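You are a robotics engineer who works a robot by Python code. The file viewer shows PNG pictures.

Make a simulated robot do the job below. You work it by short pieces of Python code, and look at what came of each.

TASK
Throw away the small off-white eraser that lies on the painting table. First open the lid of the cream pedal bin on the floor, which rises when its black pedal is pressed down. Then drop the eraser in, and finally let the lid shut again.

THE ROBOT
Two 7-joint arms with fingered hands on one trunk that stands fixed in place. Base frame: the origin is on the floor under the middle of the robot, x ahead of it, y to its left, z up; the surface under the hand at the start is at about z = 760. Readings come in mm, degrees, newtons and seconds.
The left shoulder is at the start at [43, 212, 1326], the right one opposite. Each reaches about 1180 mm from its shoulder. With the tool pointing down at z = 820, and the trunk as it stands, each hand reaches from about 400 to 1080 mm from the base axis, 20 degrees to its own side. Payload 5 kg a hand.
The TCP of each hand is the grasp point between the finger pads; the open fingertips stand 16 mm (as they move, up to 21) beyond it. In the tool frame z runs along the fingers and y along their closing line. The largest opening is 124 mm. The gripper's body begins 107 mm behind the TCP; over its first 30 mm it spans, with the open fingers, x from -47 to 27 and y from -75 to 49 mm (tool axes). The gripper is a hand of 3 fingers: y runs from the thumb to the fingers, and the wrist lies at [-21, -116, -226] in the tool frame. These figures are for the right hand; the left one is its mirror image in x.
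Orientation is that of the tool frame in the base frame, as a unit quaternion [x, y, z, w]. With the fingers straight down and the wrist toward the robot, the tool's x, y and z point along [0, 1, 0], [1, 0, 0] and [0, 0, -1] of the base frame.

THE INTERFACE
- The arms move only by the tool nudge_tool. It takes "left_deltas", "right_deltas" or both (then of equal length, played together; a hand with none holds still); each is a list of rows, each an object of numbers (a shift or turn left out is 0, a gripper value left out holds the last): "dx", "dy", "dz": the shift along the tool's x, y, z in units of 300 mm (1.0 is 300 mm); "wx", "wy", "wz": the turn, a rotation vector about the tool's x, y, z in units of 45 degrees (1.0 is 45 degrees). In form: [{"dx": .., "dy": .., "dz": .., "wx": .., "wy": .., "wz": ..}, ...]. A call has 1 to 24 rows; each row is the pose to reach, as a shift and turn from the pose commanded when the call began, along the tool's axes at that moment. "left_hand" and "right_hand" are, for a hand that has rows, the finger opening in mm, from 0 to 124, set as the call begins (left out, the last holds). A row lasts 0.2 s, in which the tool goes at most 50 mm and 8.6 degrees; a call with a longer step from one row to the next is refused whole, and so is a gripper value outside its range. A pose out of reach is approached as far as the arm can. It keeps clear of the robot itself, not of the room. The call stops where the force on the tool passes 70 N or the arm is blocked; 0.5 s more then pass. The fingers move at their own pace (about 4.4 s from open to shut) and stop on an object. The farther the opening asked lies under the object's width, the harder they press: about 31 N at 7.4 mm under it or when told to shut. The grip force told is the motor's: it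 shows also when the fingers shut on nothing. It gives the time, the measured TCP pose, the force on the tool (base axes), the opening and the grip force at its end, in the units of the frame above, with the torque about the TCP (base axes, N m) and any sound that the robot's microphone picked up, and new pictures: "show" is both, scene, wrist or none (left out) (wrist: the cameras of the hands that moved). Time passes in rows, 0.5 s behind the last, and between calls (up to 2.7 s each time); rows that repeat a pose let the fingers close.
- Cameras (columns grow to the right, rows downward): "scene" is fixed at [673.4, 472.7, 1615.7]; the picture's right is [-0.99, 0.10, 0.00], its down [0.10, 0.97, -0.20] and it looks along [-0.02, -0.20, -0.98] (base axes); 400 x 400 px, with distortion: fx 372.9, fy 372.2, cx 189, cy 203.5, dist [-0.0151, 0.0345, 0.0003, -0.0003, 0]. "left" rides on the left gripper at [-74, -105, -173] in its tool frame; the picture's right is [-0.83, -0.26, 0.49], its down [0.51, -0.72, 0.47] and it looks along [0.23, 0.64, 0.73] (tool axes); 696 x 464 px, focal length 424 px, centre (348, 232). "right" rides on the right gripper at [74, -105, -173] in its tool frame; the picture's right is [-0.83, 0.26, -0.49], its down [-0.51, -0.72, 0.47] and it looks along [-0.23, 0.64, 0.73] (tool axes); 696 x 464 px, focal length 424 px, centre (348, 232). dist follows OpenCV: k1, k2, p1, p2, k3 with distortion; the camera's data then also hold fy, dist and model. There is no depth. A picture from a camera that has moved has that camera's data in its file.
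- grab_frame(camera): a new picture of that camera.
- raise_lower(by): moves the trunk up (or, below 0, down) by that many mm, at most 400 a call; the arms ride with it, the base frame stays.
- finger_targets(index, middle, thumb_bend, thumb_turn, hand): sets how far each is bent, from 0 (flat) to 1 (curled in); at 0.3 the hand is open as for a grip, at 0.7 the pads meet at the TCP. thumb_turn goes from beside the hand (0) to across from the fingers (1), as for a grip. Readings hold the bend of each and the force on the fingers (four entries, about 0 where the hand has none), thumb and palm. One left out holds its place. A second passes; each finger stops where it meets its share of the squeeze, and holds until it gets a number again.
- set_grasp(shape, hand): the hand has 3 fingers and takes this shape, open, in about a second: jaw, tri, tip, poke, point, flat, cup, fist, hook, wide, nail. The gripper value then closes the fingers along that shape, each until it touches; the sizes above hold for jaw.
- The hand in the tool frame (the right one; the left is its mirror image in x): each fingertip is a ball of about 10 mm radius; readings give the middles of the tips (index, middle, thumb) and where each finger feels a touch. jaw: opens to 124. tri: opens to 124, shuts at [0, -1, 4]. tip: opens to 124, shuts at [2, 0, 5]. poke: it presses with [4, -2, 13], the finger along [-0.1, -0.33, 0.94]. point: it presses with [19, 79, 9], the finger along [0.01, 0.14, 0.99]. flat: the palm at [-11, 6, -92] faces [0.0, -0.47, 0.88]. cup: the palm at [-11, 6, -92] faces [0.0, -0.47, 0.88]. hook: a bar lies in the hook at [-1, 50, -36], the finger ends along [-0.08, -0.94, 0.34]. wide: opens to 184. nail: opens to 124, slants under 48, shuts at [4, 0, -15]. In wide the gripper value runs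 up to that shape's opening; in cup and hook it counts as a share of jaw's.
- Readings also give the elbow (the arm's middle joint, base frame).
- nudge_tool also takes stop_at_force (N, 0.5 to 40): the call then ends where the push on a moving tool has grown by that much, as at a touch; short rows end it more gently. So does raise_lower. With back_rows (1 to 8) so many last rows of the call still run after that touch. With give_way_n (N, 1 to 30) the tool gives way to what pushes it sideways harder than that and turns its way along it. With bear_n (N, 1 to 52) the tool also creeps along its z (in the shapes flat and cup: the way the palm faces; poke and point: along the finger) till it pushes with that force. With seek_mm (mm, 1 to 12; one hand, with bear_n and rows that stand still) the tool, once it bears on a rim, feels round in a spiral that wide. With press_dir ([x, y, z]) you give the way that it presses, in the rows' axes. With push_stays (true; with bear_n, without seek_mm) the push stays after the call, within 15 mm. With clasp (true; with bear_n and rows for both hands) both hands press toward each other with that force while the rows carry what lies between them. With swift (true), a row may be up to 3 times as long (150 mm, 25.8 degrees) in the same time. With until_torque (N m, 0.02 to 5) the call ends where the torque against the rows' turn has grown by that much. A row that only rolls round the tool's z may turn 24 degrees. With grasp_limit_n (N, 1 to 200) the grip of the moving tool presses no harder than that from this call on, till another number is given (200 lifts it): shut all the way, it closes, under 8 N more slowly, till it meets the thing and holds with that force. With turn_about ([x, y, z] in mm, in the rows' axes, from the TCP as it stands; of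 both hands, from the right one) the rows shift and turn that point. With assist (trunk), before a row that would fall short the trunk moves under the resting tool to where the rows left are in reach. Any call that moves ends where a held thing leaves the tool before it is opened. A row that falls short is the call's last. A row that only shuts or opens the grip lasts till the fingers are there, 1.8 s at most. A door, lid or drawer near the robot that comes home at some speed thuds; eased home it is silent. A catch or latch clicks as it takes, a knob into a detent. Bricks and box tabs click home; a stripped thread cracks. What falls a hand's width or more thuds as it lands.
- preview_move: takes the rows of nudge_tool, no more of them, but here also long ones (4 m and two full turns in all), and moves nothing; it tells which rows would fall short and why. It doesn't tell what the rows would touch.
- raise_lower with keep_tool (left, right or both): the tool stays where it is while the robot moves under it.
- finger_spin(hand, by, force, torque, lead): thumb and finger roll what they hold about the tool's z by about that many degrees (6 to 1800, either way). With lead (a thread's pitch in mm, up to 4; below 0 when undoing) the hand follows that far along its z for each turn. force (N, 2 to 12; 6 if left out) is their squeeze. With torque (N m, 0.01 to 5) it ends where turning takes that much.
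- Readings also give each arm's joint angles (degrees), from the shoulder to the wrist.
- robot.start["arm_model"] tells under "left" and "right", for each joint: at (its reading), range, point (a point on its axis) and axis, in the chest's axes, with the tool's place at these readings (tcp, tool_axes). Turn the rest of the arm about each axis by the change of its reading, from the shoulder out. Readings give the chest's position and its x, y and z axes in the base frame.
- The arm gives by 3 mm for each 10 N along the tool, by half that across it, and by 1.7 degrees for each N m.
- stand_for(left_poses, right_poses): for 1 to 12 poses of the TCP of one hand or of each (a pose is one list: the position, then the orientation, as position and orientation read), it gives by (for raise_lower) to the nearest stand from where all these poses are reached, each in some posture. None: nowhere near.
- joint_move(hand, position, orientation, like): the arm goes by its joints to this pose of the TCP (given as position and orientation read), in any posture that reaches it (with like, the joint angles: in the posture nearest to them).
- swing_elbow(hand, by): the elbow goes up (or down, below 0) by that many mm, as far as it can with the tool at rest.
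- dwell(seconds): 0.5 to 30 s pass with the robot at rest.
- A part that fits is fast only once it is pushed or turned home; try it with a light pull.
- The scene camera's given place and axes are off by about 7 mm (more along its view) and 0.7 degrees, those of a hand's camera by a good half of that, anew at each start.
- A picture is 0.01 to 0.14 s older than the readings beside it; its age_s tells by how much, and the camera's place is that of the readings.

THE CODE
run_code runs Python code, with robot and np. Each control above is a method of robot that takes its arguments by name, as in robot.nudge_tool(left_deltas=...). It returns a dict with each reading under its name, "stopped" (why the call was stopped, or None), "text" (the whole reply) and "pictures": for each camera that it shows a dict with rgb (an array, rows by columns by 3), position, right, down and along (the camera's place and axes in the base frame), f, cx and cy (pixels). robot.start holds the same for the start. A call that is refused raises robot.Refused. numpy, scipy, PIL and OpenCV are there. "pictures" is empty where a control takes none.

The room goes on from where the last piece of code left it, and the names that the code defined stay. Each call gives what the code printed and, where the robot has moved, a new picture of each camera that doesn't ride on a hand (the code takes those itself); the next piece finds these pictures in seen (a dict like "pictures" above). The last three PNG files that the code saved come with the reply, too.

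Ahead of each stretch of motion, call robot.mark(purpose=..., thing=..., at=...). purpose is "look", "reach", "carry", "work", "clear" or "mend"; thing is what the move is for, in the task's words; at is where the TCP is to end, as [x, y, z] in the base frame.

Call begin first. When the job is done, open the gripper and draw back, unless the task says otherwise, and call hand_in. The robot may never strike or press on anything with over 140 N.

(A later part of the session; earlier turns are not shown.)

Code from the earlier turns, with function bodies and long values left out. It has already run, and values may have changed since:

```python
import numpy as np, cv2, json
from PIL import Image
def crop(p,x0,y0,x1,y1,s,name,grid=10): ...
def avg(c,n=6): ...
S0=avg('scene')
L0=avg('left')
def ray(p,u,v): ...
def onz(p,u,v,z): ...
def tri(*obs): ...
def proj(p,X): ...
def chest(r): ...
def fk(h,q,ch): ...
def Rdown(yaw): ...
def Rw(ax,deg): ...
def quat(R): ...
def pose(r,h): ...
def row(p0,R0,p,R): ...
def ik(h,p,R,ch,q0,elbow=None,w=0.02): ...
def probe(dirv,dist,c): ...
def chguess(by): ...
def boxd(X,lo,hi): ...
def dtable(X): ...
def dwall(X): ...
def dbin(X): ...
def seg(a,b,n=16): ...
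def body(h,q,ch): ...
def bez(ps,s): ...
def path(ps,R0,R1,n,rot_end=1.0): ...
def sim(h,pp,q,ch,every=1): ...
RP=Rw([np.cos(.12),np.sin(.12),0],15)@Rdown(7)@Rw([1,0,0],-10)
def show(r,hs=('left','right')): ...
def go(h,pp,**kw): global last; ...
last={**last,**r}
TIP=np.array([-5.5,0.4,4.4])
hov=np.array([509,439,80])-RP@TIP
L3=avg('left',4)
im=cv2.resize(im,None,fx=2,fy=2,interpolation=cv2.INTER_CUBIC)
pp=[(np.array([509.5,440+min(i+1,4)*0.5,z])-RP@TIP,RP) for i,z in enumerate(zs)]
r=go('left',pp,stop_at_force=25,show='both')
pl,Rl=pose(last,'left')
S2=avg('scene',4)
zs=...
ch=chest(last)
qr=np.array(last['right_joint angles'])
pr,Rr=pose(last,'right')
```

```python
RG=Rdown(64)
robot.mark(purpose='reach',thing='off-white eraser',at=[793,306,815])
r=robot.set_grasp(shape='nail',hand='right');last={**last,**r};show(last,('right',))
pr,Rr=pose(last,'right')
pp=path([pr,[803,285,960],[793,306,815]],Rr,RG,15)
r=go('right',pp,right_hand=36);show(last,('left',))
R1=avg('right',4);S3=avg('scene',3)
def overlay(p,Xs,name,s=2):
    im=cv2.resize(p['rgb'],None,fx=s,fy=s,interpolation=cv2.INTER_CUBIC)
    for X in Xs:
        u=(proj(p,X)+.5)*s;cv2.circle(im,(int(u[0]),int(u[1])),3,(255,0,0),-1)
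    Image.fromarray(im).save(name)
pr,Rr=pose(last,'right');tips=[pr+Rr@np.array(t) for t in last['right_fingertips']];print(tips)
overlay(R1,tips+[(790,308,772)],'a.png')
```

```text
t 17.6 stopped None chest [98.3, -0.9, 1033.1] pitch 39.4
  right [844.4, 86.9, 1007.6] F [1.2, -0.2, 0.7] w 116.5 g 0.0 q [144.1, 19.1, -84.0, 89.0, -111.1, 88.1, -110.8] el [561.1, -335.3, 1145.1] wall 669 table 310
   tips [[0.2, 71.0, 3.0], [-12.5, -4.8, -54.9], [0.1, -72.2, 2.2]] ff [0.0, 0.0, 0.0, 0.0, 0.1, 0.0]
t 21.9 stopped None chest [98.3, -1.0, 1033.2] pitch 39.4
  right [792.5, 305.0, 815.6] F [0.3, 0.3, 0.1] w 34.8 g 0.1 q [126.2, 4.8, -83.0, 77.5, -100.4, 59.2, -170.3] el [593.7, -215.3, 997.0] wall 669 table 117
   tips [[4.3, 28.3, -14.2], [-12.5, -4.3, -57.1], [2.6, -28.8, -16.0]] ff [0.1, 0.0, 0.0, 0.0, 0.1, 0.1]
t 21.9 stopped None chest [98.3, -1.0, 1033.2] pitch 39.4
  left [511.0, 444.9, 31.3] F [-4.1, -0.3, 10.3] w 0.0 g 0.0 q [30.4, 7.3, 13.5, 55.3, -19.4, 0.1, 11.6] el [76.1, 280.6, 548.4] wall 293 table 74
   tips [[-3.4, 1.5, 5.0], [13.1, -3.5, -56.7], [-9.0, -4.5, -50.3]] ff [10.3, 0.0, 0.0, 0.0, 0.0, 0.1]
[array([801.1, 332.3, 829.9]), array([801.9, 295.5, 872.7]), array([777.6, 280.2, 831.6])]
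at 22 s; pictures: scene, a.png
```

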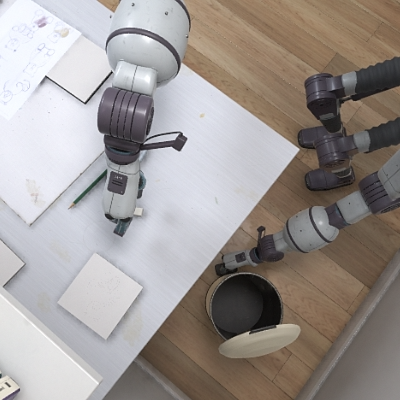

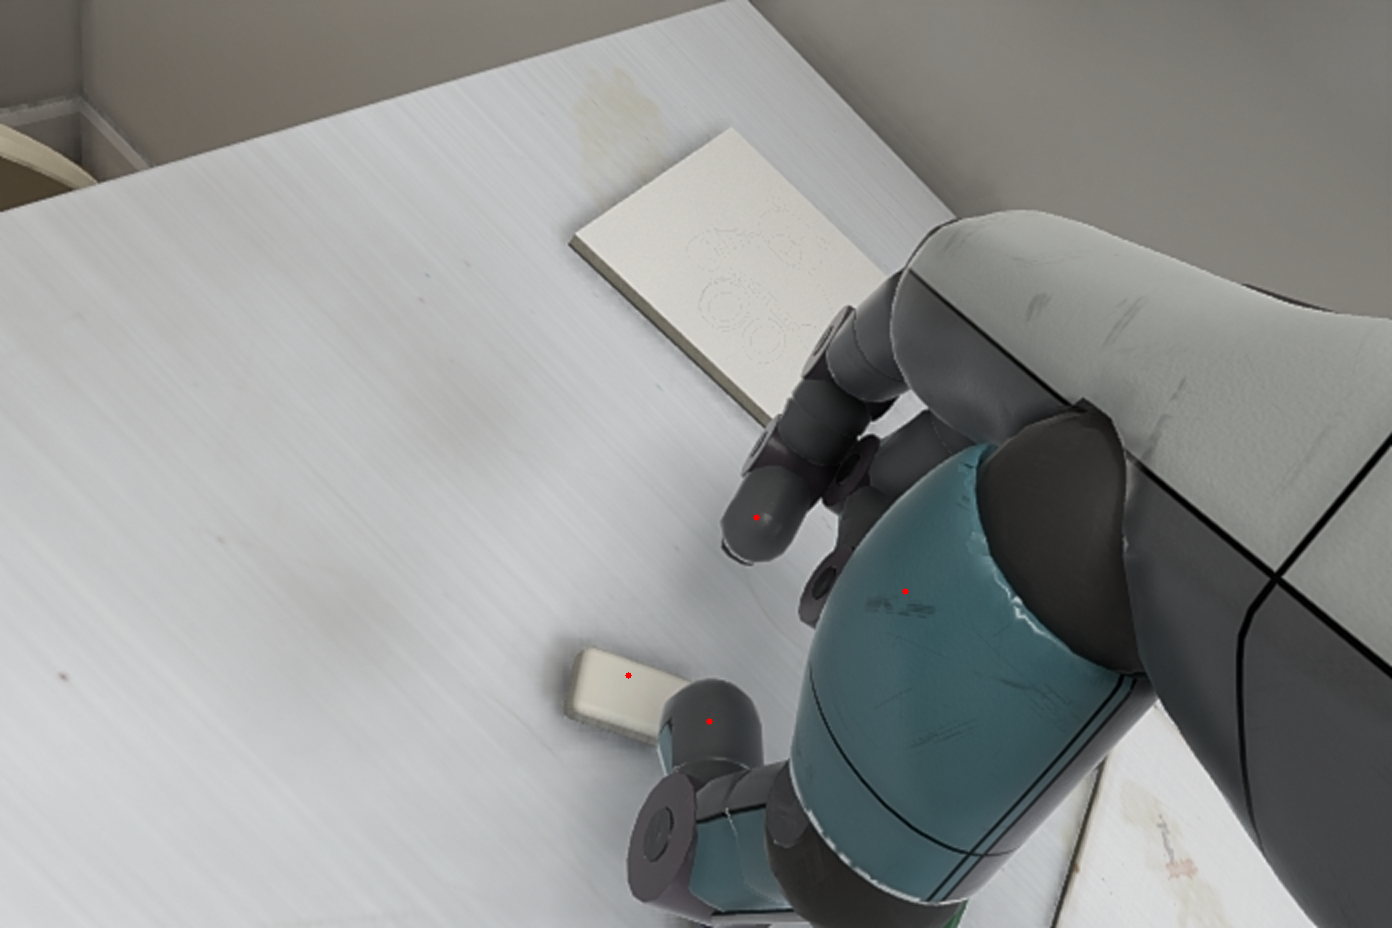

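```python
crop(R1,270,310,390,385,9,'a.png',5)
for z in [769,772,775]:
    a=onz(R1,292,322.5,z);b=onz(R1,285,352,z);c=onz(R1,344,341,z)
    d=(c-a)/np.linalg.norm(c-a);print(z,a,b,np.linalg.norm(a-b),np.degrees(np.arctan2(d[1],d[0])),'centre',(a+b)/2+21.5*d)
print(tri((R1,292,322.5),(L0,462.5,48)),tri((R1,285,352),(L0,476,41.5)))
print('canvas',tri((R1,287.5,116.5),(L0,362,116)),tri((R1,365.5,63.5),(L0,293,121)))
print('bottom corner',onz(R1,281.5,357,760))
for uv in [(0,106),(200,46),(366,0)]:
    X=onz(R1,*uv,760);print('edge',X,X[1]-X[0])
```

```text
769 [778.4 317.3 769. ] [773.  300.3 769. ] 17.789434996956313 -17.247201062690642 centre [796.2 302.4 769. ]
772 [777.1 316.2 772. ] [771.7 299.5 772. ] 17.545966452289974 -17.247201062690667 centre [794.9 301.5 772. ]
775 [775.7 315.2 775. ] [770.4 298.7 775. ] 17.30249790762359 -17.247201062690685 centre [793.6 300.6 775. ]
(array([782.7, 321.3, 763.8]), [2.6, 2.6]) (array([776.4, 303.4, 765.1]), [2.5, 2.5])
canvas (array([790. , 488.8, 761.3]), [0.4, 0.4]) (array([882. , 594.5, 763.1]), [0.0, 0.0])
bottom corner [774.6 299.9 760. ]
edge [619.9 435.2 760. ] -184.66428134082747
edge [721.3 538.9 760. ] -182.44877072953602
edge [907.4 722.  760. ] -185.37755361978463
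at 22 s; pictures: a.png
```

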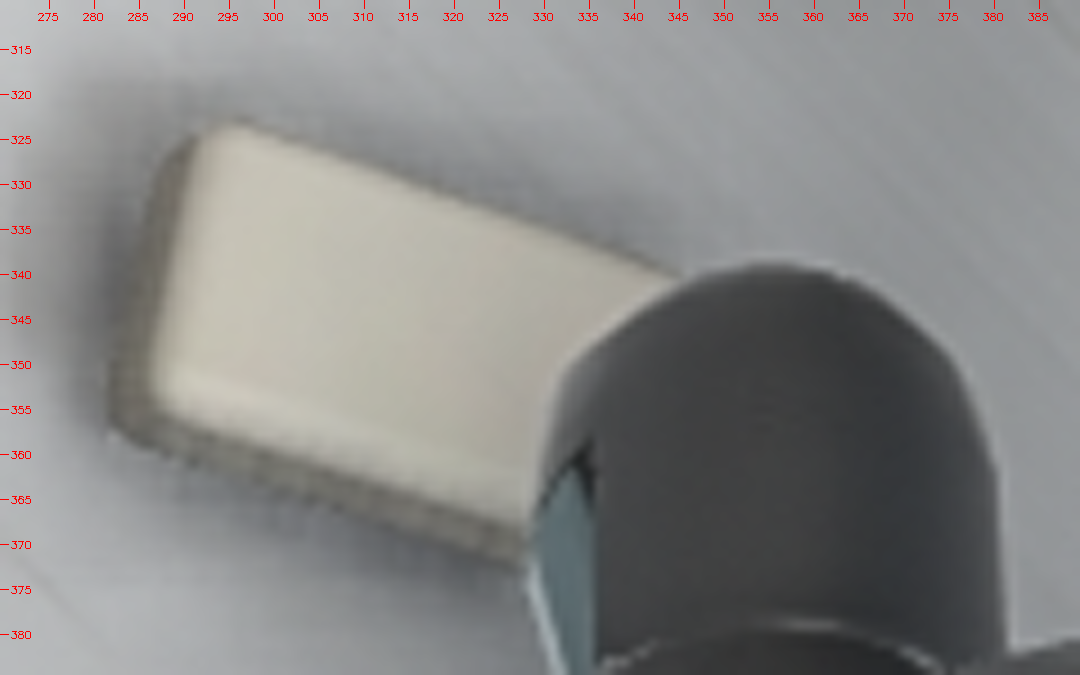

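```python
G=np.array([799.2,301.7,762.5])
robot.mark(purpose='reach',thing='off-white eraser',at=[799.2,301.7,758])
pr,Rr=pose(last,'right')
r=go('right',path([pr,[799,302,790],G],Rr,RG,6),show='wrist')
Image.fromarray(r['pictures']['right']['rgb']).resize((1392,928),Image.LANCZOS).save('a.png')
```

```text
t 23.5 stopped None chest [98.5, -0.8, 1033.1] pitch 39.4
  right [799.3, 304.0, 761.2] F [0.6, 1.0, 0.3] w 34.8 g 0.0 q [122.8, 4.7, -84.8, 76.2, -102.6, 56.2, -171.5] el [590.1, -216.0, 966.8] wall 669 table 63
   tips [[4.3, 28.3, -14.2], [-12.5, -4.3, -57.1], [2.6, -28.8, -16.0]] ff [0.0, 0.1, 0.0, 0.1, 0.0, 0.0]
at 24 s; pictures: scene, a.png
```

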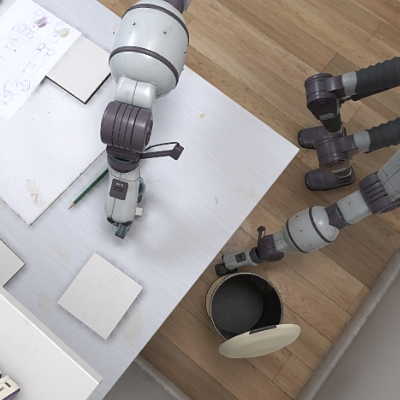

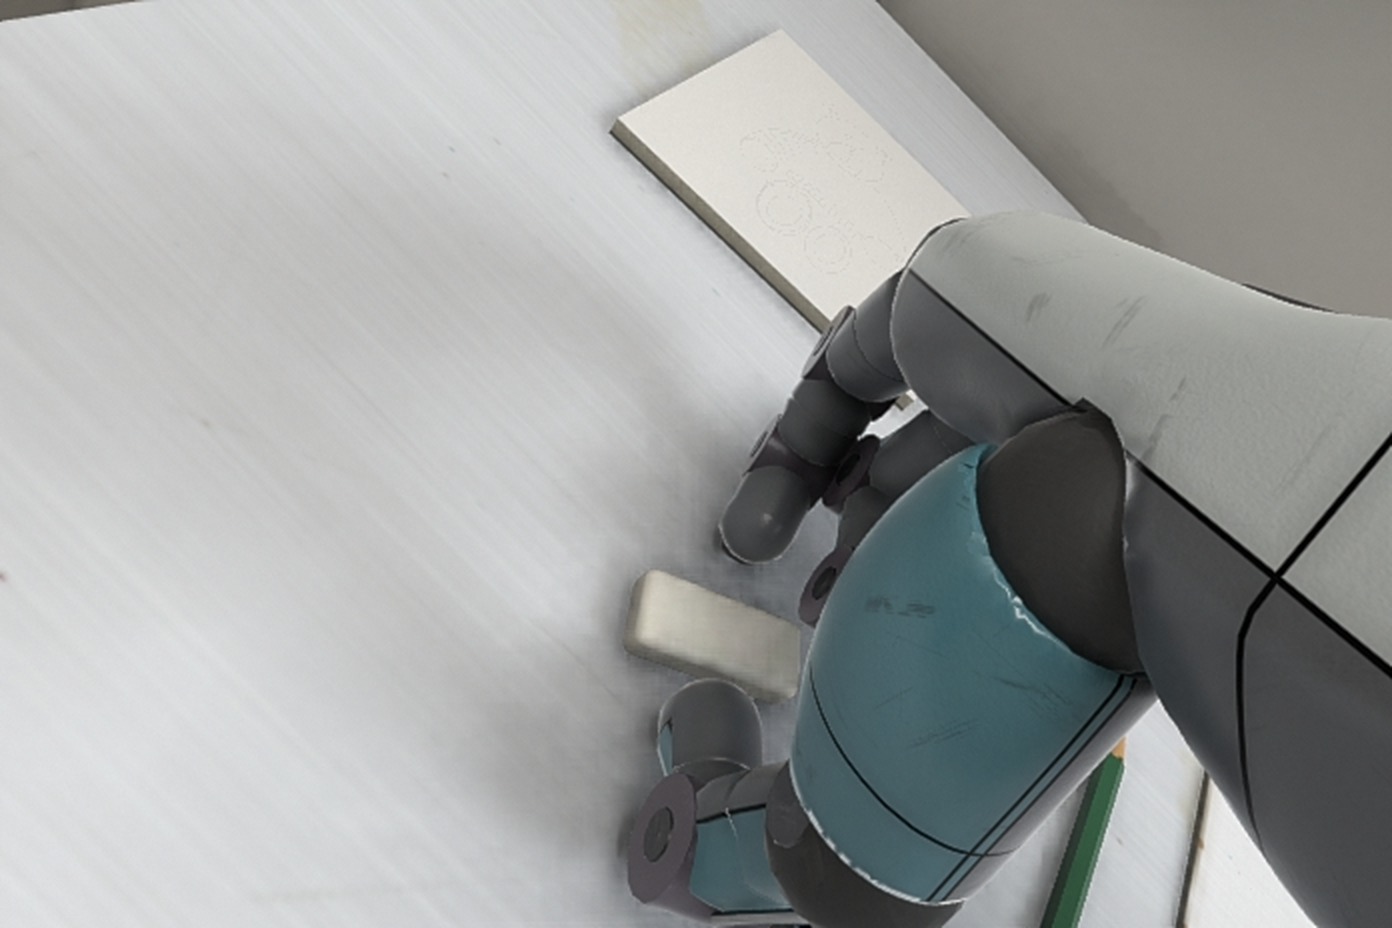

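```python
r=robot.nudge_tool(right_deltas=[{'dz':0}]*3,bear_n=3);last={**last,**r};show(last,('right',))
if r['right_contact_force'][2]>1.2 or r['right_position'][2]<758:
    r=robot.nudge_tool(right_deltas=[{'dz':0}]*3,right_hand=0,grasp_limit_n=6,bear_n=3,show='wrist');last={**last,**r};show(last)
    Image.fromarray(r['pictures']['right']['rgb']).resize((1392,928),Image.LANCZOS).save('a.png')
print(r['text'][-300:])
```

```text
t 24.6 stopped None chest [98.3, -1.0, 1033.2] pitch 39.4
  right [800.2, 302.3, 758.7] F [0.2, -0.6, -0.1] w 34.8 g 0.1 q [122.6, 4.8, -84.9, 76.3, -102.8, 55.9, -171.5] el [593.0, -215.7, 968.2] wall 669 table 61
   tips [[4.3, 28.3, -14.2], [-12.5, -4.3, -57.1], [2.6, -28.8, -16.0]] ff [0.1, 0.1, 0.0, 0.1, 0.1, 0.1]
4.9, 76.3, -102.8, 55.9, -171.5]
right_elbow: [593.0, -215.7, 968.2]
right joints allow a turn about the tool's z of: [130.0, 0.0]
trunk travel left (down, up): [-211.0, 352.0]
chest position: [98.3, -1.0, 1033.2]
chest axes: [[0.7729, 0.0004, -0.6345], [0.0, 1.0, 0.0006], [0.6345, -0.0005, 0.7729]]
at 25 s; pictures: scene
```

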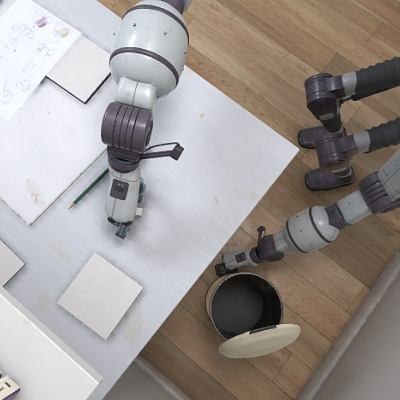

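```python
r=robot.nudge_tool(right_deltas=[{'dz':1/300},{'dz':2/300},{'dz':2/300},{'dz':2/300}],bear_n=3);last={**last,**r};show(last,('right',))
if r['right_contact_force'][2]>1.2:
    r=robot.nudge_tool(right_deltas=[{'dz':0}]*3,right_hand=0,grasp_limit_n=6,bear_n=3,show='wrist');last={**last,**r};show(last)
    Image.fromarray(r['pictures']['right']['rgb']).resize((1392,928),Image.LANCZOS).save('a.png')
print(r['text'][-200:])
```

```text
t 25.7 stopped None chest [98.1, -1.0, 1033.2] pitch 39.4
  right [800.0, 303.2, 754.6] F [-0.3, -0.6, 3.7] w 35.6 g 0.1 q [122.3, 4.8, -85.0, 76.3, -103.0, 55.6, -171.5] el [590.2, -214.5, 964.4] wall 669 table 57
   tips [[3.9, 27.9, -14.6], [-12.5, -4.3, -57.1], [2.6, -28.8, -16.0]] ff [3.0, 0.0, 0.0, 0.0, 0.2, 0.0]
t 27.8 stopped None chest [98.2, -0.9, 1033.2] pitch 39.4
  left [510.8, 446.1, 30.0] F [-2.7, -1.5, 10.0] w 0.0 g 0.1 q [30.4, 7.3, 13.5, 55.2, -19.4, 0.2, 11.6] el [74.6, 280.0, 549.1] wall 293 table 74
   tips [[-4.3, 2.9, 4.8], [13.1, -3.5, -56.7], [-9.3, -3.8, -50.0]] ff [10.0, 0.1, 0.1, 0.1, 0.0, 0.0]
  right [799.7, 303.1, 754.5] F [0.8, -0.1, 1.7] w 15.3 g 5.7 q [122.3, 4.8, -85.1, 76.3, -103.0, 55.7, -171.4] el [592.4, -214.9, 962.1] wall 669 table 55
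   tips [[6.0, 16.1, -14.1], [-13.8, -5.5, -67.6], [3.2, -19.8, -16.8]] ff [5.7, 0.0, 0.1, 0.1, 4.4, 0.0]
 the tool's z of: [130.0, 0.0]
trunk travel left (down, up): [-211.0, 352.0]
chest position: [98.2, -0.9, 1033.2]
chest axes: [[0.7729, 0.0003, -0.6345], [0.0, 1.0, 0.0005], [0.6345, -0.0004, 0.7729]]
at 28 s; pictures: scene, a.png
```

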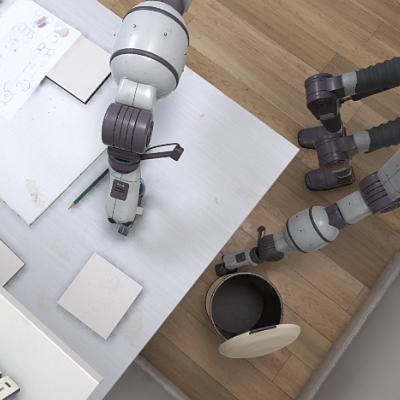

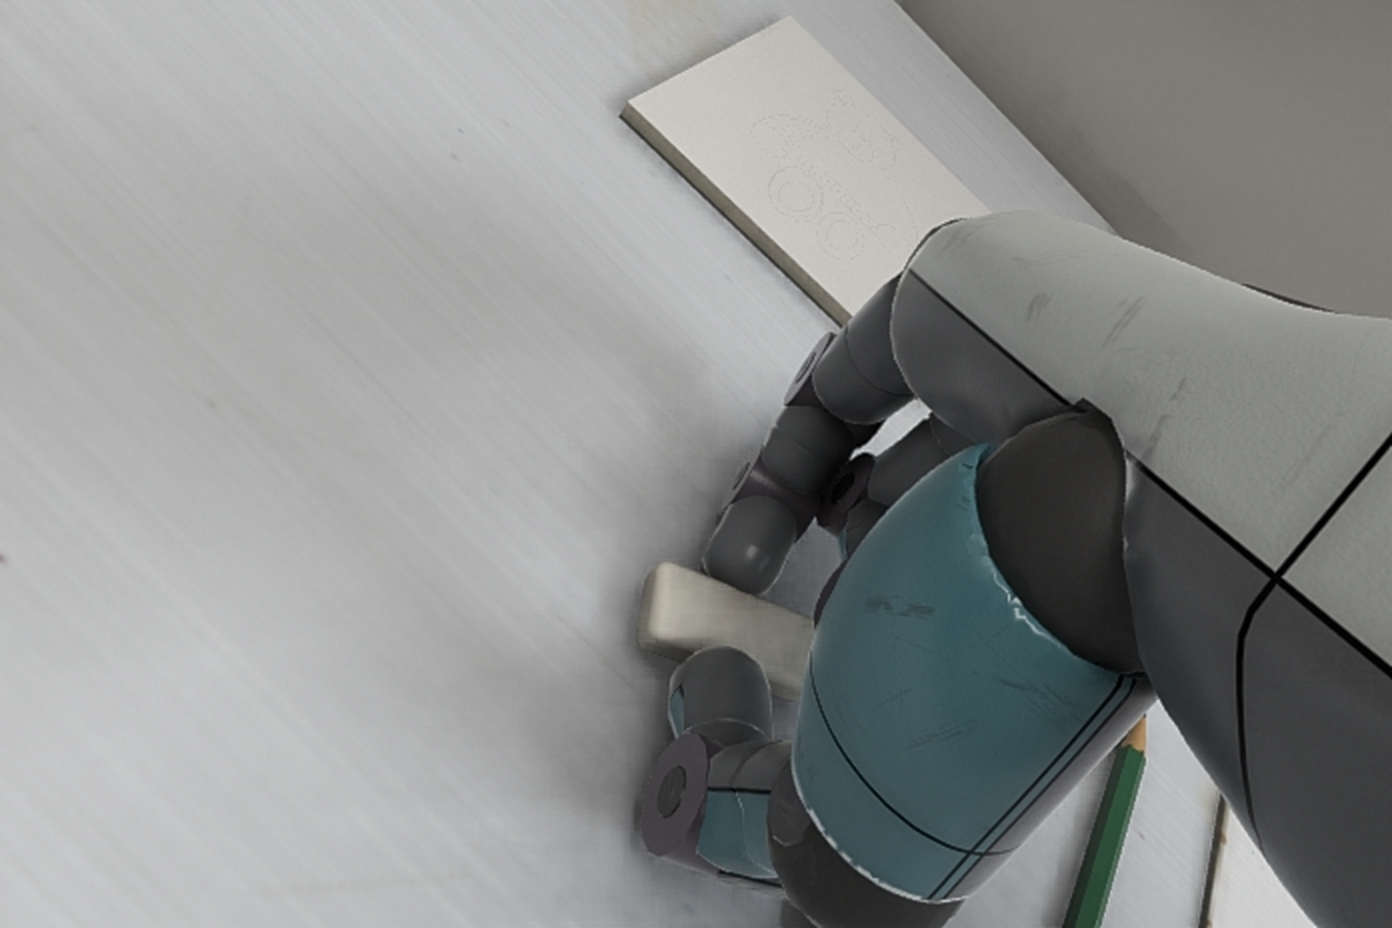

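```python
def body(h,q,ch):
    t,T,pts,_=fk(h,q,ch);s=1 if h=='right' else -1
    X=[seg(pts[1],pts[3]),seg(pts[3],pts[4],5),seg(pts[4],pts[5],11),seg(pts[6],t+T@[-10*s,-15,-110],6),[t+T@[74*s,-110,-183]]]
    r=np.r_[np.full(16,70),np.full(5,70),np.full(7,70),np.full(4,55),np.full(6,48),28]
    return np.vstack(X),r,t,T,pts
ch=chest(last);qr=np.array(last['right_joint angles']);pr,Rr=pose(last,'right')
EO=np.array([4.5,-2,-11])
Xl,rl,*_=body('left',last['left_joint angles'],ch)
for z in [630,660]:
  for yaw,tilt,roll in [(50,0,0),(50,0,15),(60,0,15),(60,10,15),(70,10,15),(70,0,15),(80,10,10),(60,-10,15)]:
    R=Rdown(yaw)@Rw([1,0,0],-tilt)@Rw([0,1,0],roll);D=np.array([503,555,z])-R@EO
    pp=path([pr+[0,0,24],[790,320,860],[520,540,880],D],Rr,R,14);q=qr;m=1e9
    for p_,R_ in pp:
        q,e,pts=ik('right',p_,R_,ch,q);X,rr,*_=body('right',q,ch);m=min(m,(dtable(X)-rr).min())
    arm=(np.linalg.norm(X[:,None]-Xl[None],axis=2)-rr[:,None]-rl[None]).min()
    print(z,yaw,tilt,roll,R[:,2].round(2).tolist(),q,round(e,1),pts[3],pts[5],'table',round(m),'arm',round(arm),robot.preview_move(right_deltas=[row(pr,Rr,*x) for x in pp])['text'].split('\n')[0][:110])
```

```text
630 50 0 0 [0.0, 0.0, -1.0] [ 101.7  -23.   -90.    77.6 -146.2   71.  -126.9] 2.4 [491.    7.4 822.2] [450.1 448.1 843.8] table -12 arm 236 every row is in reach
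630 50 0 15 [-0.2, 0.17, -0.97] [ 110.5  -19.   -97.2   78.6 -131.2   52.8 -116.7] 0.0 [529.3 -23.2 873.8] [491.5 416.1 830.4] table 9 arm 249 every row is in reach
630 60 0 15 [-0.22, 0.13, -0.97] [ 110.5  -18.8  -96.3   75.8 -122.    48.4 -132.6] 0.0 [530.  -24.5 874.2] [515.8 416.2 830.4] table 9 arm 250 every row is in reach
630 60 10 15 [-0.14, 0.27, -0.95] [ 105.7  -15.1  -94.9   81.5 -136.9   43.9 -127.6] 0.0 [526.9 -53.8 835.8] [499.2 387.6 807.6] table -18 arm 260 every row is in reach
630 70 10 15 [-0.19, 0.25, -0.95] [ 106.5  -15.2  -94.3   77.8 -122.3   39.  -146.7] 0.0 [529.1 -52.3 841.9] [528.4 389.5 807.6] table -17 arm 259 every row is in reach
630 70 0 15 [-0.24, 0.09, -0.97] [ 110.   -19.3  -94.9   72.1 -111.3   46.7 -150.7] 0.0 [527.3 -20.5 871.8] [539.7 420.6 830.4] table 9 arm 248 every row is in reach
630 80 10 10 [-0.14, 0.2, -0.97] [ 110.1  -16.7  -96.9   75.3 -111.6   36.5 -161.3] 0.0 [535.1 -41.3 868.3] [539.  398.4 813.8] table -4 arm 256 every row is in reach
630 60 -10 15 [-0.31, -0.02, -0.95] [ 112.3  -23.   -95.6   68.3 -110.2   55.6 -139.3] 0.0 [520.2   7.2 891.8] [534.  447.9 847.1] table 27 arm 236 every row is in reach
660 50 0 0 [0.0, 0.0, -1.0] [ 105.8  -23.   -90.    79.3 -142.7   71.7 -125.1] 3.6 [504.3   7.4 849.8] [450.4 446.6 873.5] table 18 arm 236 every row is in reach
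660 50 0 15 [-0.2, 0.17, -0.97] [ 112.9  -18.9  -95.7   80.1 -129.3   54.5 -116.4] 0.0 [535.4 -23.7 891.7] [491.5 416.1 860.4] table 36 arm 249 every row is in reach
660 60 0 15 [-0.22, 0.13, -0.97] [ 112.8  -18.7  -94.8   77.4 -120.5   50.1 -132.1] 0.0 [536.  -25.4 891.3] [515.8 416.2 860.4] table 36 arm 250 every row is in reach
660 60 10 15 [-0.14, 0.27, -0.95] [ 108.   -15.   -93.7   83.1 -135.1   45.6 -127.1] 0.0 [534.4 -53.9 853.4] [499.2 387.6 837.6] table 8 arm 260 every row is in reach
660 70 10 15 [-0.19, 0.25, -0.95] [ 108.6  -15.1  -92.9   79.5 -121.2   40.8 -145.7] 0.0 [535.9 -53.1 858. ] [528.4 389.5 837.6] table 10 arm 260 every row is in reach
660 70 0 15 [-0.24, 0.09, -0.97] [ 112.2  -19.2  -93.5   73.7 -110.2   48.3 -149.7] 0.0 [533.4 -21.7 888.2] [539.7 420.6 860.4] table 35 arm 249 every row is in reach
660 80 10 10 [-0.14, 0.2, -0.97] [ 112.2  -16.5  -95.4   77.  -110.8   38.2 -160.2] 0.0 [541.3 -42.8 884.7] [539.  398.4 843.8] table 22 arm 256 every row is in reach
660 60 -10 15 [-0.31, -0.02, -0.95] [ 115.2  -22.9  -94.8   69.8 -108.1   56.6 -138.3] 0.0 [526.8   6.3 913.2] [534.  447.9 877.1] table 55 arm 237 every row is in reach
at 28 s; pictures: scene
```

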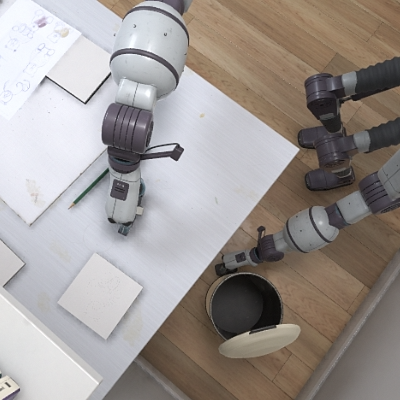

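```python
RD=Rdown(60)@Rw([1,0,0],5)@Rw([0,1,0],17);D=np.array([503,557,645])-RD@EO
robot.mark(purpose='carry',thing='off-white eraser',at=D.tolist())
r=go('right',[(pr+[0,0,z],Rr) for z in [7,15,23,31]],show='wrist')
Image.fromarray(r['pictures']['right']['rgb']).save('a.png')
```

```text
t 29.0 stopped None chest [98.2, -0.8, 1033.2] pitch 39.4
  right [798.6, 303.2, 784.6] F [-0.2, 0.4, -0.1] w 15.1 g 6.2 q [124.2, 4.7, -83.9, 76.5, -101.6, 57.5, -171.4] el [592.2, -215.0, 980.9] wall 659 table 87
   tips [[6.4, 15.8, -13.8], [-12.9, -3.6, -70.8], [3.2, -19.8, -16.8]] ff [4.2, 0.1, 0.0, 0.0, 4.2, 0.0]
at 29 s; pictures: scene, a.png
```

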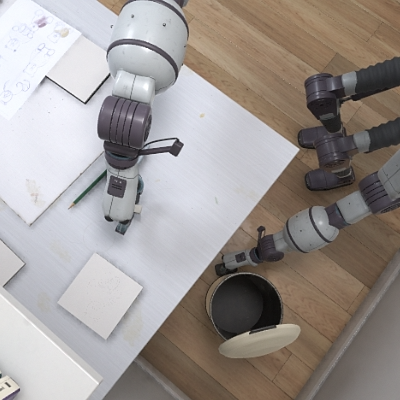

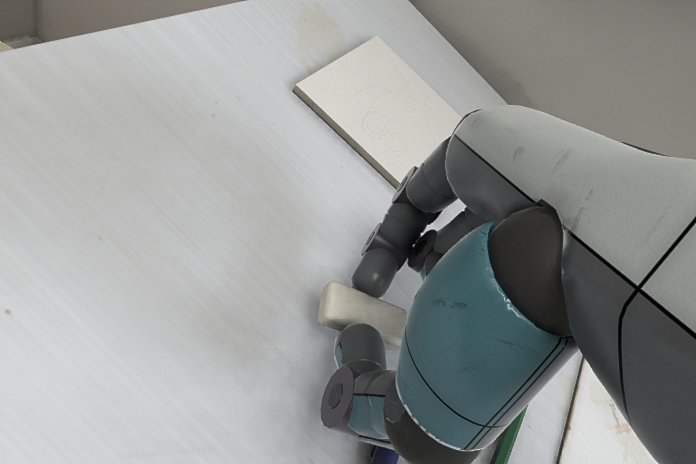

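```python
pr,Rr=pose(last,'right')
pp=path([pr,[775,325,840],[520,535,870],D+[0,0,45]],Rr,RD,16)
sim('right',pp,last['right_joint angles'],chest(last),3)
print('tcp-table',[round(float(dtable(p_+R_@EO)[0])) for p_,R_ in pp])
pv=robot.preview_move(right_deltas=[row(pr,Rr,*x) for x in pp+[(D,RD)]])['text'];print(pv)
if pv.startswith('every'):
    r=go('right',pp,show='both');show(last,('left',))
    Image.fromarray(r['pictures']['right']['rgb']).save('a.png')
    Image.fromarray(r['pictures']['scene']['rgb']).resize((1000,1000),Image.LANCZOS).save('b.png')
```

```text
[795.7 305.8 789.8] [ 124.4    4.5  -83.7   76.6 -101.2   58.  -170.9] 0.0 el [ 591.9 -214.8  983.2] wall 659 table 92 bin 556
[762.2 334.3 812.5] [ 125.7    2.4  -82.9   77.7 -100.1   60.  -166. ] 0.0 el [ 592.4 -196.7  994.4] wall 659 table 114 bin 558
[681.7 402.1 826.4] [ 126.7   -3.4  -83.    80.5 -101.5   61.6 -154.6] 0.0 el [ 588.8 -148.9 1002.8] wall 650 table 127 bin 535
[584.8 484.3 804.6] [ 125.3  -11.9  -85.    80.8 -105.1   61.1 -142.6] 0.0 el [573.5 -79.1 990.9] wall 534 table 105 bin 490
[521.7 539.8 742.2] [ 120.5  -18.3  -88.9   78.  -109.3   58.  -136.2] 0.0 el [551.4 -28.3 952.7] wall 459 table 88 bin 424
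[504.4 557.3 678. ] [ 115.4  -20.3  -92.5   74.6 -111.6   54.1 -135.5] 0.0 el [536.6 -12.7 913.7] wall 440 table 69 bin 358
tcp-table [41, 48, 56, 64, 71, 76, 78, 76, 72, 83, 103, 125, 144, 157, 165, 168]
every row is in reach
right fingertips at the last pose, as now bent (base frame): [[512.0, 573.0, 647.0], [535.0, 543.0, 697.0], [497.0, 539.0, 652.0]]
t 32.7 stopped None chest [97.4, -0.1, 1034.4] pitch 39.4
  right [505.5, 559.4, 678.6] F [-0.8, 0.3, -0.4] w 14.6 g 6.1 q [115.4, -20.4, -92.8, 74.3, -111.4, 53.7, -135.7] el [540.4, -9.8, 913.7] wall 439 table 69
   tips [[5.2, 15.3, -14.6], [-12.9, -3.6, -70.8], [3.2, -19.8, -16.8]] ff [5.3, 0.0, 0.0, 0.0, 5.4, 0.0]
t 32.7 stopped None chest [97.4, -0.1, 1034.4] pitch 39.4
  left [510.9, 446.1, 30.0] F [-2.8, -1.1, 8.4] w 0.0 g 0.1 q [30.5, 7.3, 13.6, 55.0, -19.4, 0.4, 11.5] el [74.6, 280.0, 549.1] wall 282 table 75
   tips [[-4.1, 3.4, 5.4], [13.1, -3.5, -56.7], [-9.3, -3.8, -50.0]] ff [9.4, 0.0, 0.0, 0.0, 0.0, 0.0]
at 33 s; pictures: scene, a.png, b.png
```

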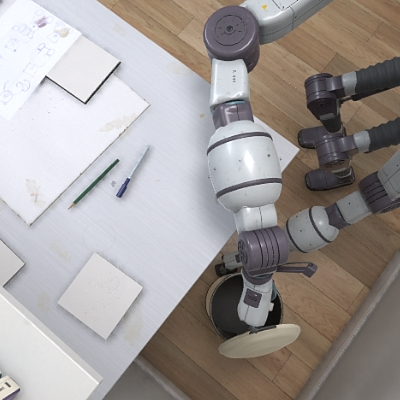

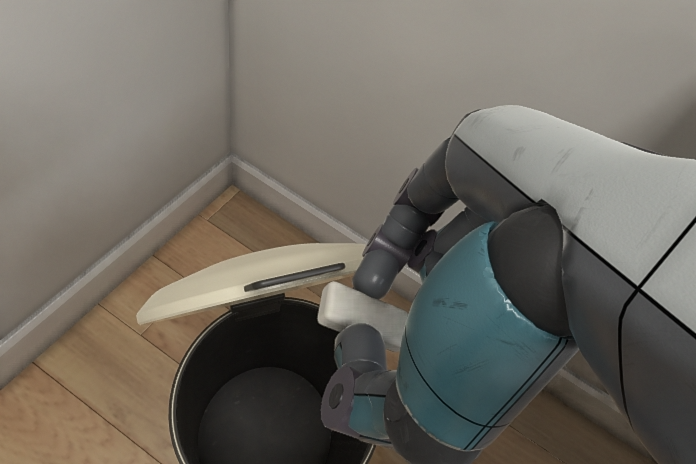

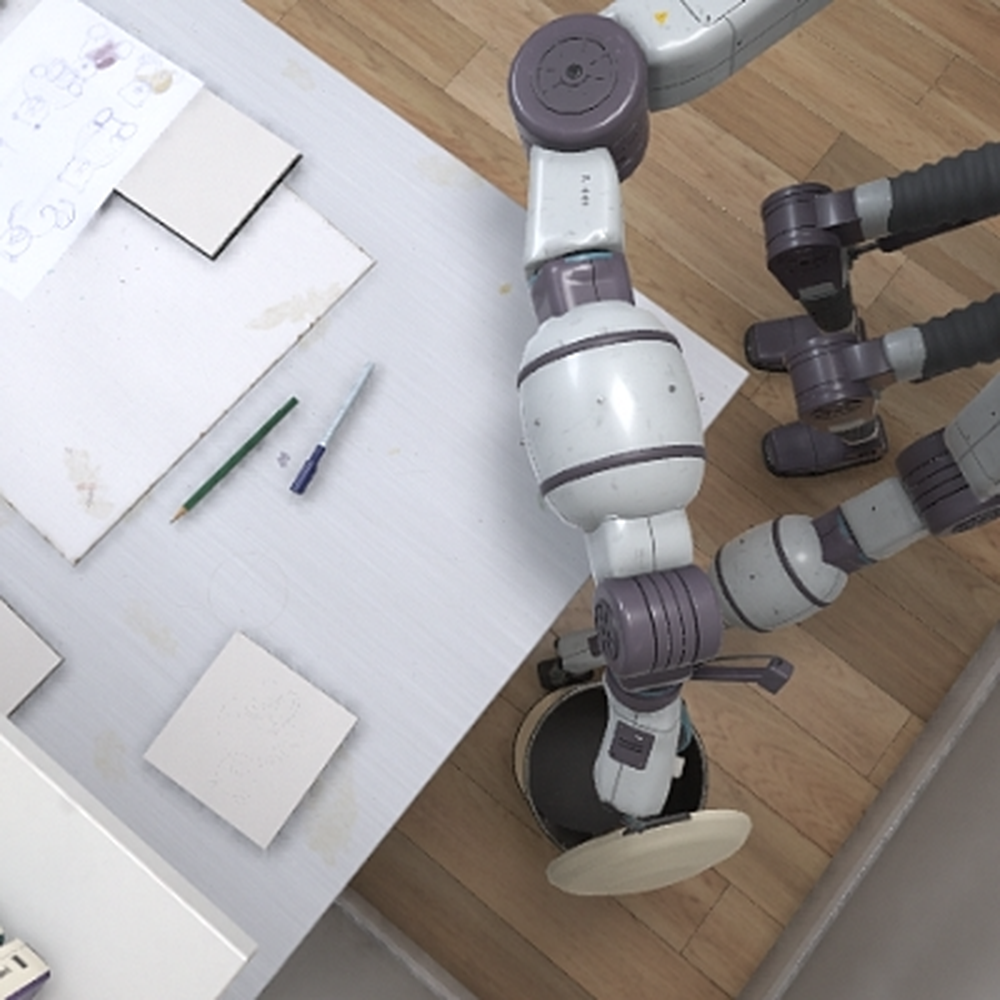

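```python
R2=r['pictures']['right'];S4=r['pictures']['scene']
print('tab',tri((R2,296,275),(S4,262.5,327.5)))
pr,Rr=pose(last,'right');E=pr+Rr@EO;print(E)
circ=[(499+116*np.cos(a),590+116*np.sin(a),340) for a in np.linspace(0,6.28,36)]
overlay(R2,circ+[(E[0],E[1],340),(E[0],E[1],10),E],'a.png')
```

```text
tab (array([494. , 617.4, 605.4]), [3.6, 3.6])
[504.1 559.1 690.6]
at 33 s; pictures: a.png
```

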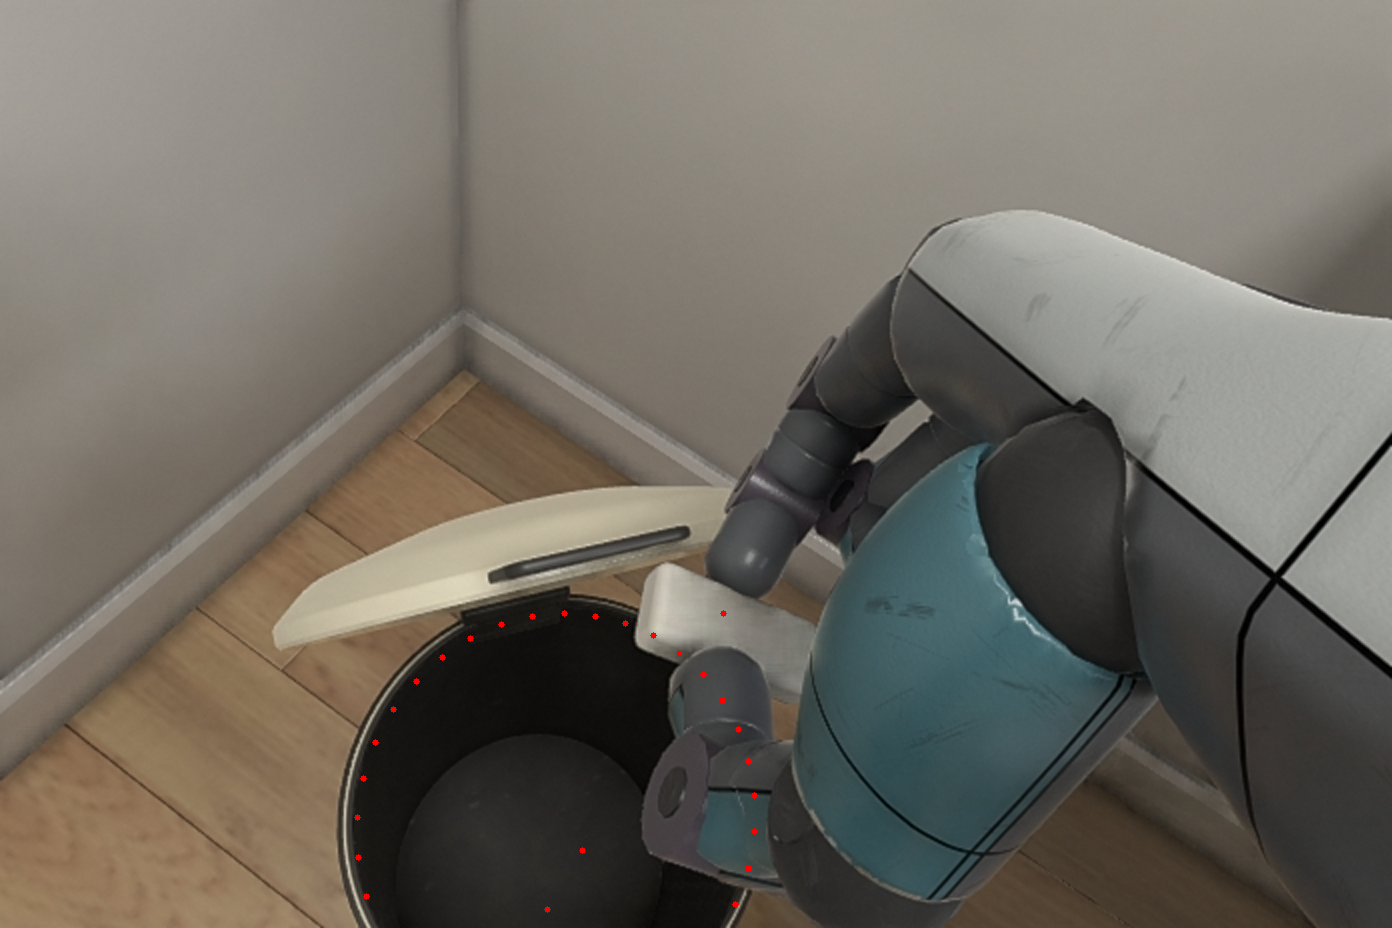

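```python
D2=np.array([503,561,640.])
robot.mark(purpose='carry',thing='off-white eraser',at=D2.tolist())
r=go('right',path([pr,D2],Rr,RD,4))
if r['stopped'] is None:
    robot.mark(purpose='clear',thing='off-white eraser',at=D2.tolist())
    r=robot.nudge_tool(right_deltas=[{'dz':0}],right_hand=42,show='both');last={**last,**r};show(last);print(r['text'][-200:])
    Image.fromarray(r['pictures']['right']['rgb']).resize((1392,928),Image.LANCZOS).save('a.png')
    crop(r['pictures']['scene'],180,220,340,400,5,'b.png')
```

```text
t 34.0 stopped None chest [97.2, -0.2, 1034.9] pitch 39.3
  right [501.9, 559.6, 639.8] F [0.3, -0.8, -0.2] w 14.6 g 6.0 q [110.2, -20.5, -92.3, 72.7, -115.6, 54.1, -137.6] el [524.4, -8.0, 877.7] wall 438 table 31
   tips [[5.2, 15.3, -14.6], [-12.9, -3.6, -70.8], [3.2, -19.8, -16.8]] ff [5.3, 0.1, 0.0, 0.0, 5.2, 0.0]
t 35.7 stopped None chest [97.3, -0.2, 1034.8] pitch 39.3
  left [511.2, 446.1, 30.0] F [-3.4, -2.2, 10.5] w 0.0 g 0.1 q [30.6, 7.3, 13.6, 54.8, -19.5, 0.5, 11.5] el [75.6, 280.3, 550.0] wall 283 table 75
   tips [[-4.7, 3.1, 5.2], [13.1, -3.5, -56.7], [-9.3, -3.8, -50.0]] ff [10.0, 0.0, 0.0, 0.0, 0.0, 0.0]
  right [502.2, 558.8, 639.1] F [0.4, 0.0, -0.8] w 41.3 g 0.0 q [110.3, -20.7, -92.4, 72.6, -115.3, 54.4, -137.7] el [527.5, -10.4, 878.2] wall 436 table 32
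   tips [[4.0, 31.0, -13.8], [-13.4, -3.8, -56.9], [3.1, -32.2, -15.6]] ff [0.0, 0.1, 0.0, 0.0, 0.0, 0.0]
 of: [20.0, -20.0]
trunk travel left (down, up): [-211.0, 352.0]
chest position: [97.3, -0.2, 1034.8]
chest axes: [[0.7735, 0.0003, -0.6338], [0.0, 1.0, 0.0005], [0.6338, -0.0004, 0.7735]]
heard: thud
at 36 s; pictures: scene, a.png, b.png
```

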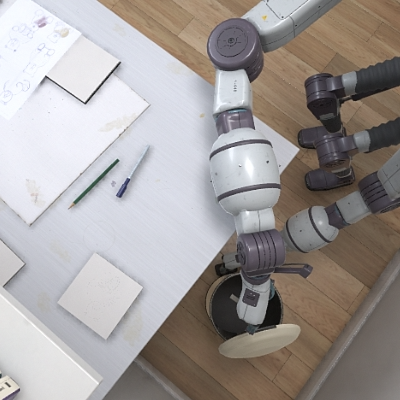

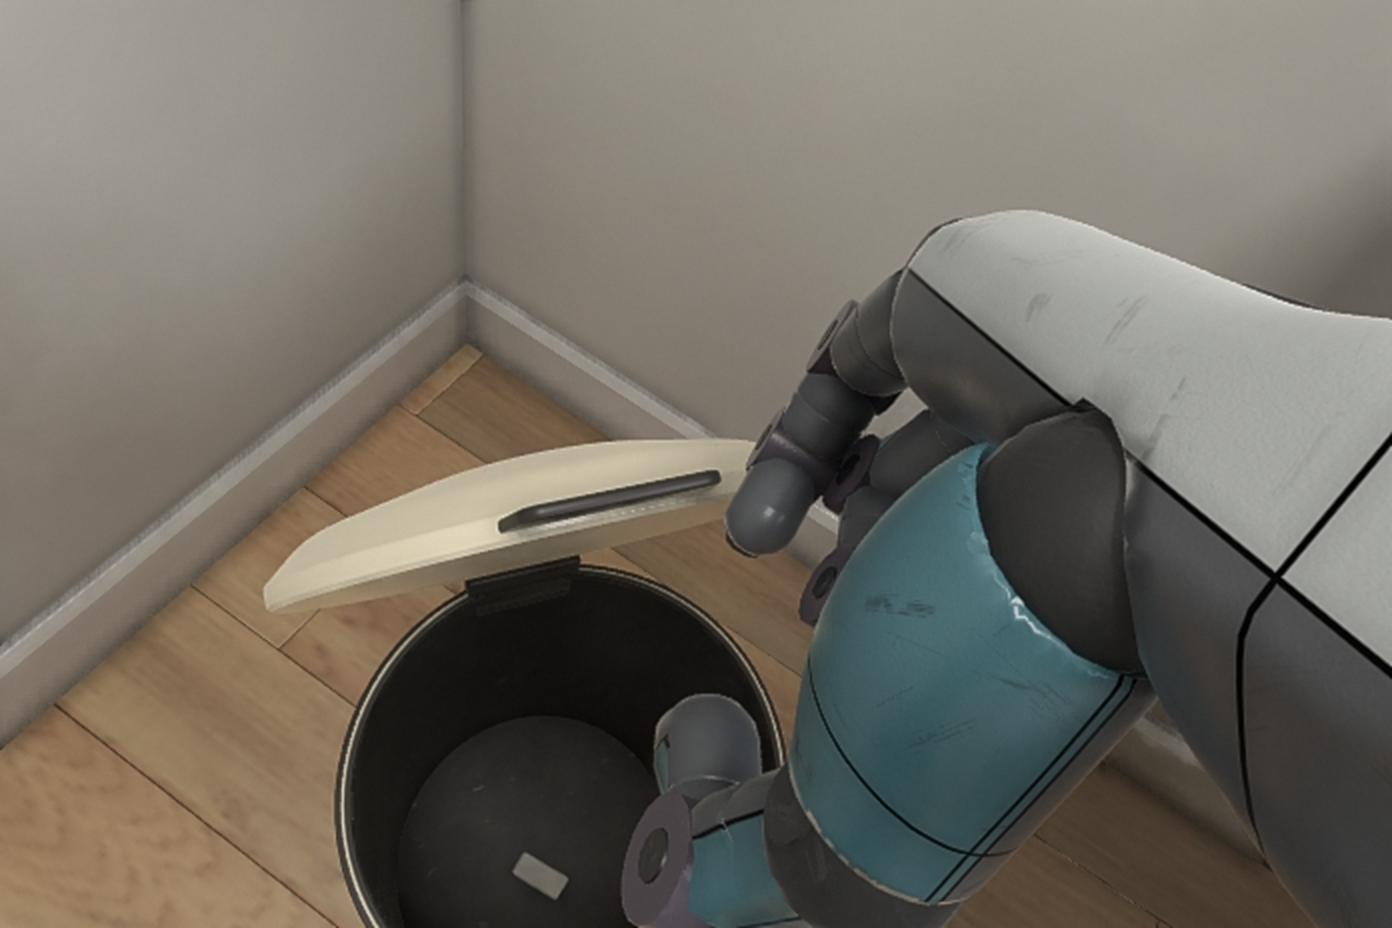

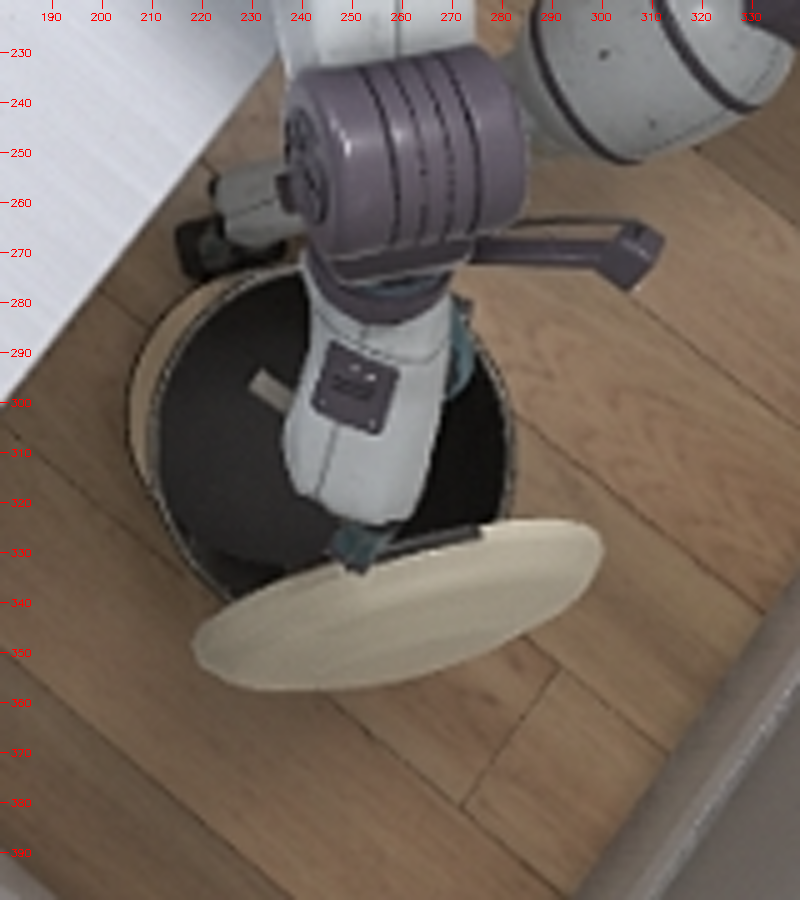

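```python
pr,Rr=pose(last,'right');Q=np.array([660,320,920.])
pp=path([pr,[505,550,820],[570,450,900],Q],Rr,Rdown(35),14)
pv=robot.preview_move(right_deltas=[row(pr,Rr,*x) for x in pp])['text'];print(pv)
assert pv.startswith('every')
robot.mark(purpose='clear',thing='cream pedal bin',at=Q.tolist())
r=go('right',pp,right_hand=115)
assert r['stopped'] is None
pl,Rl=pose(last,'left')
dzs=list(np.arange(2.5,21,2.5))+list(np.arange(21.5,34,1.5))+[36,40,45,50]
robot.mark(purpose='work',thing='black pedal of the bin',at=(pl+[0,0,46]).tolist())
r=go('left',[(pl+[0,0,z],Rl) for z in dzs],show='both');print(r['text'][-120:])
Image.fromarray(r['pictures']['left']['rgb']).save('a.png')
crop(r['pictures']['scene'],180,220,340,400,5,'b.png')
```

```text
every row is in reach
right fingertips at the last pose, as now bent (base frame): [[683.0, 340.0, 934.0], [665.0, 306.0, 977.0], [632.0, 303.0, 936.0]]
t 39.0 stopped None chest [97.3, 0.1, 1034.2] pitch 39.4
  right [659.1, 318.1, 921.2] F [-0.4, -1.2, -1.0] w 112.8 g 0.1 q [140.7, 3.8, -86.3, 98.5, -111.0, 74.8, -116.0] el [585.5, -209.0, 1116.3] wall 619 table 223
   tips [[-0.5, 66.6, 4.4], [-13.4, -3.8, -56.9], [-0.6, -68.2, 4.1]] ff [0.0, 0.0, 0.1, 0.0, 0.1, 0.1]
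t 43.5 stopped None chest [99.2, -0.2, 1033.3] pitch 39.4
  left [509.8, 445.0, 76.1] F [-0.5, 1.0, -0.9] w 0.0 g 0.1 q [25.1, 9.5, 9.7, 67.4, -16.2, -7.9, 13.3] el [31.6, 296.7, 553.7] wall 242 table 73
   tips [[-4.6, 0.6, 4.1], [13.1, -3.5, -56.7], [-9.3, -3.8, -50.0]] ff [0.0, 0.1, 0.0, 0.0, 0.0, 0.1]
 position: [99.2, -0.2, 1033.3]
chest axes: [[0.7728, 0.0, -0.6346], [0.0, 1.0, 0.0], [0.6346, 0.0, 0.7728]]
heard: thud
at 44 s; pictures: scene, a.png, b.png
```

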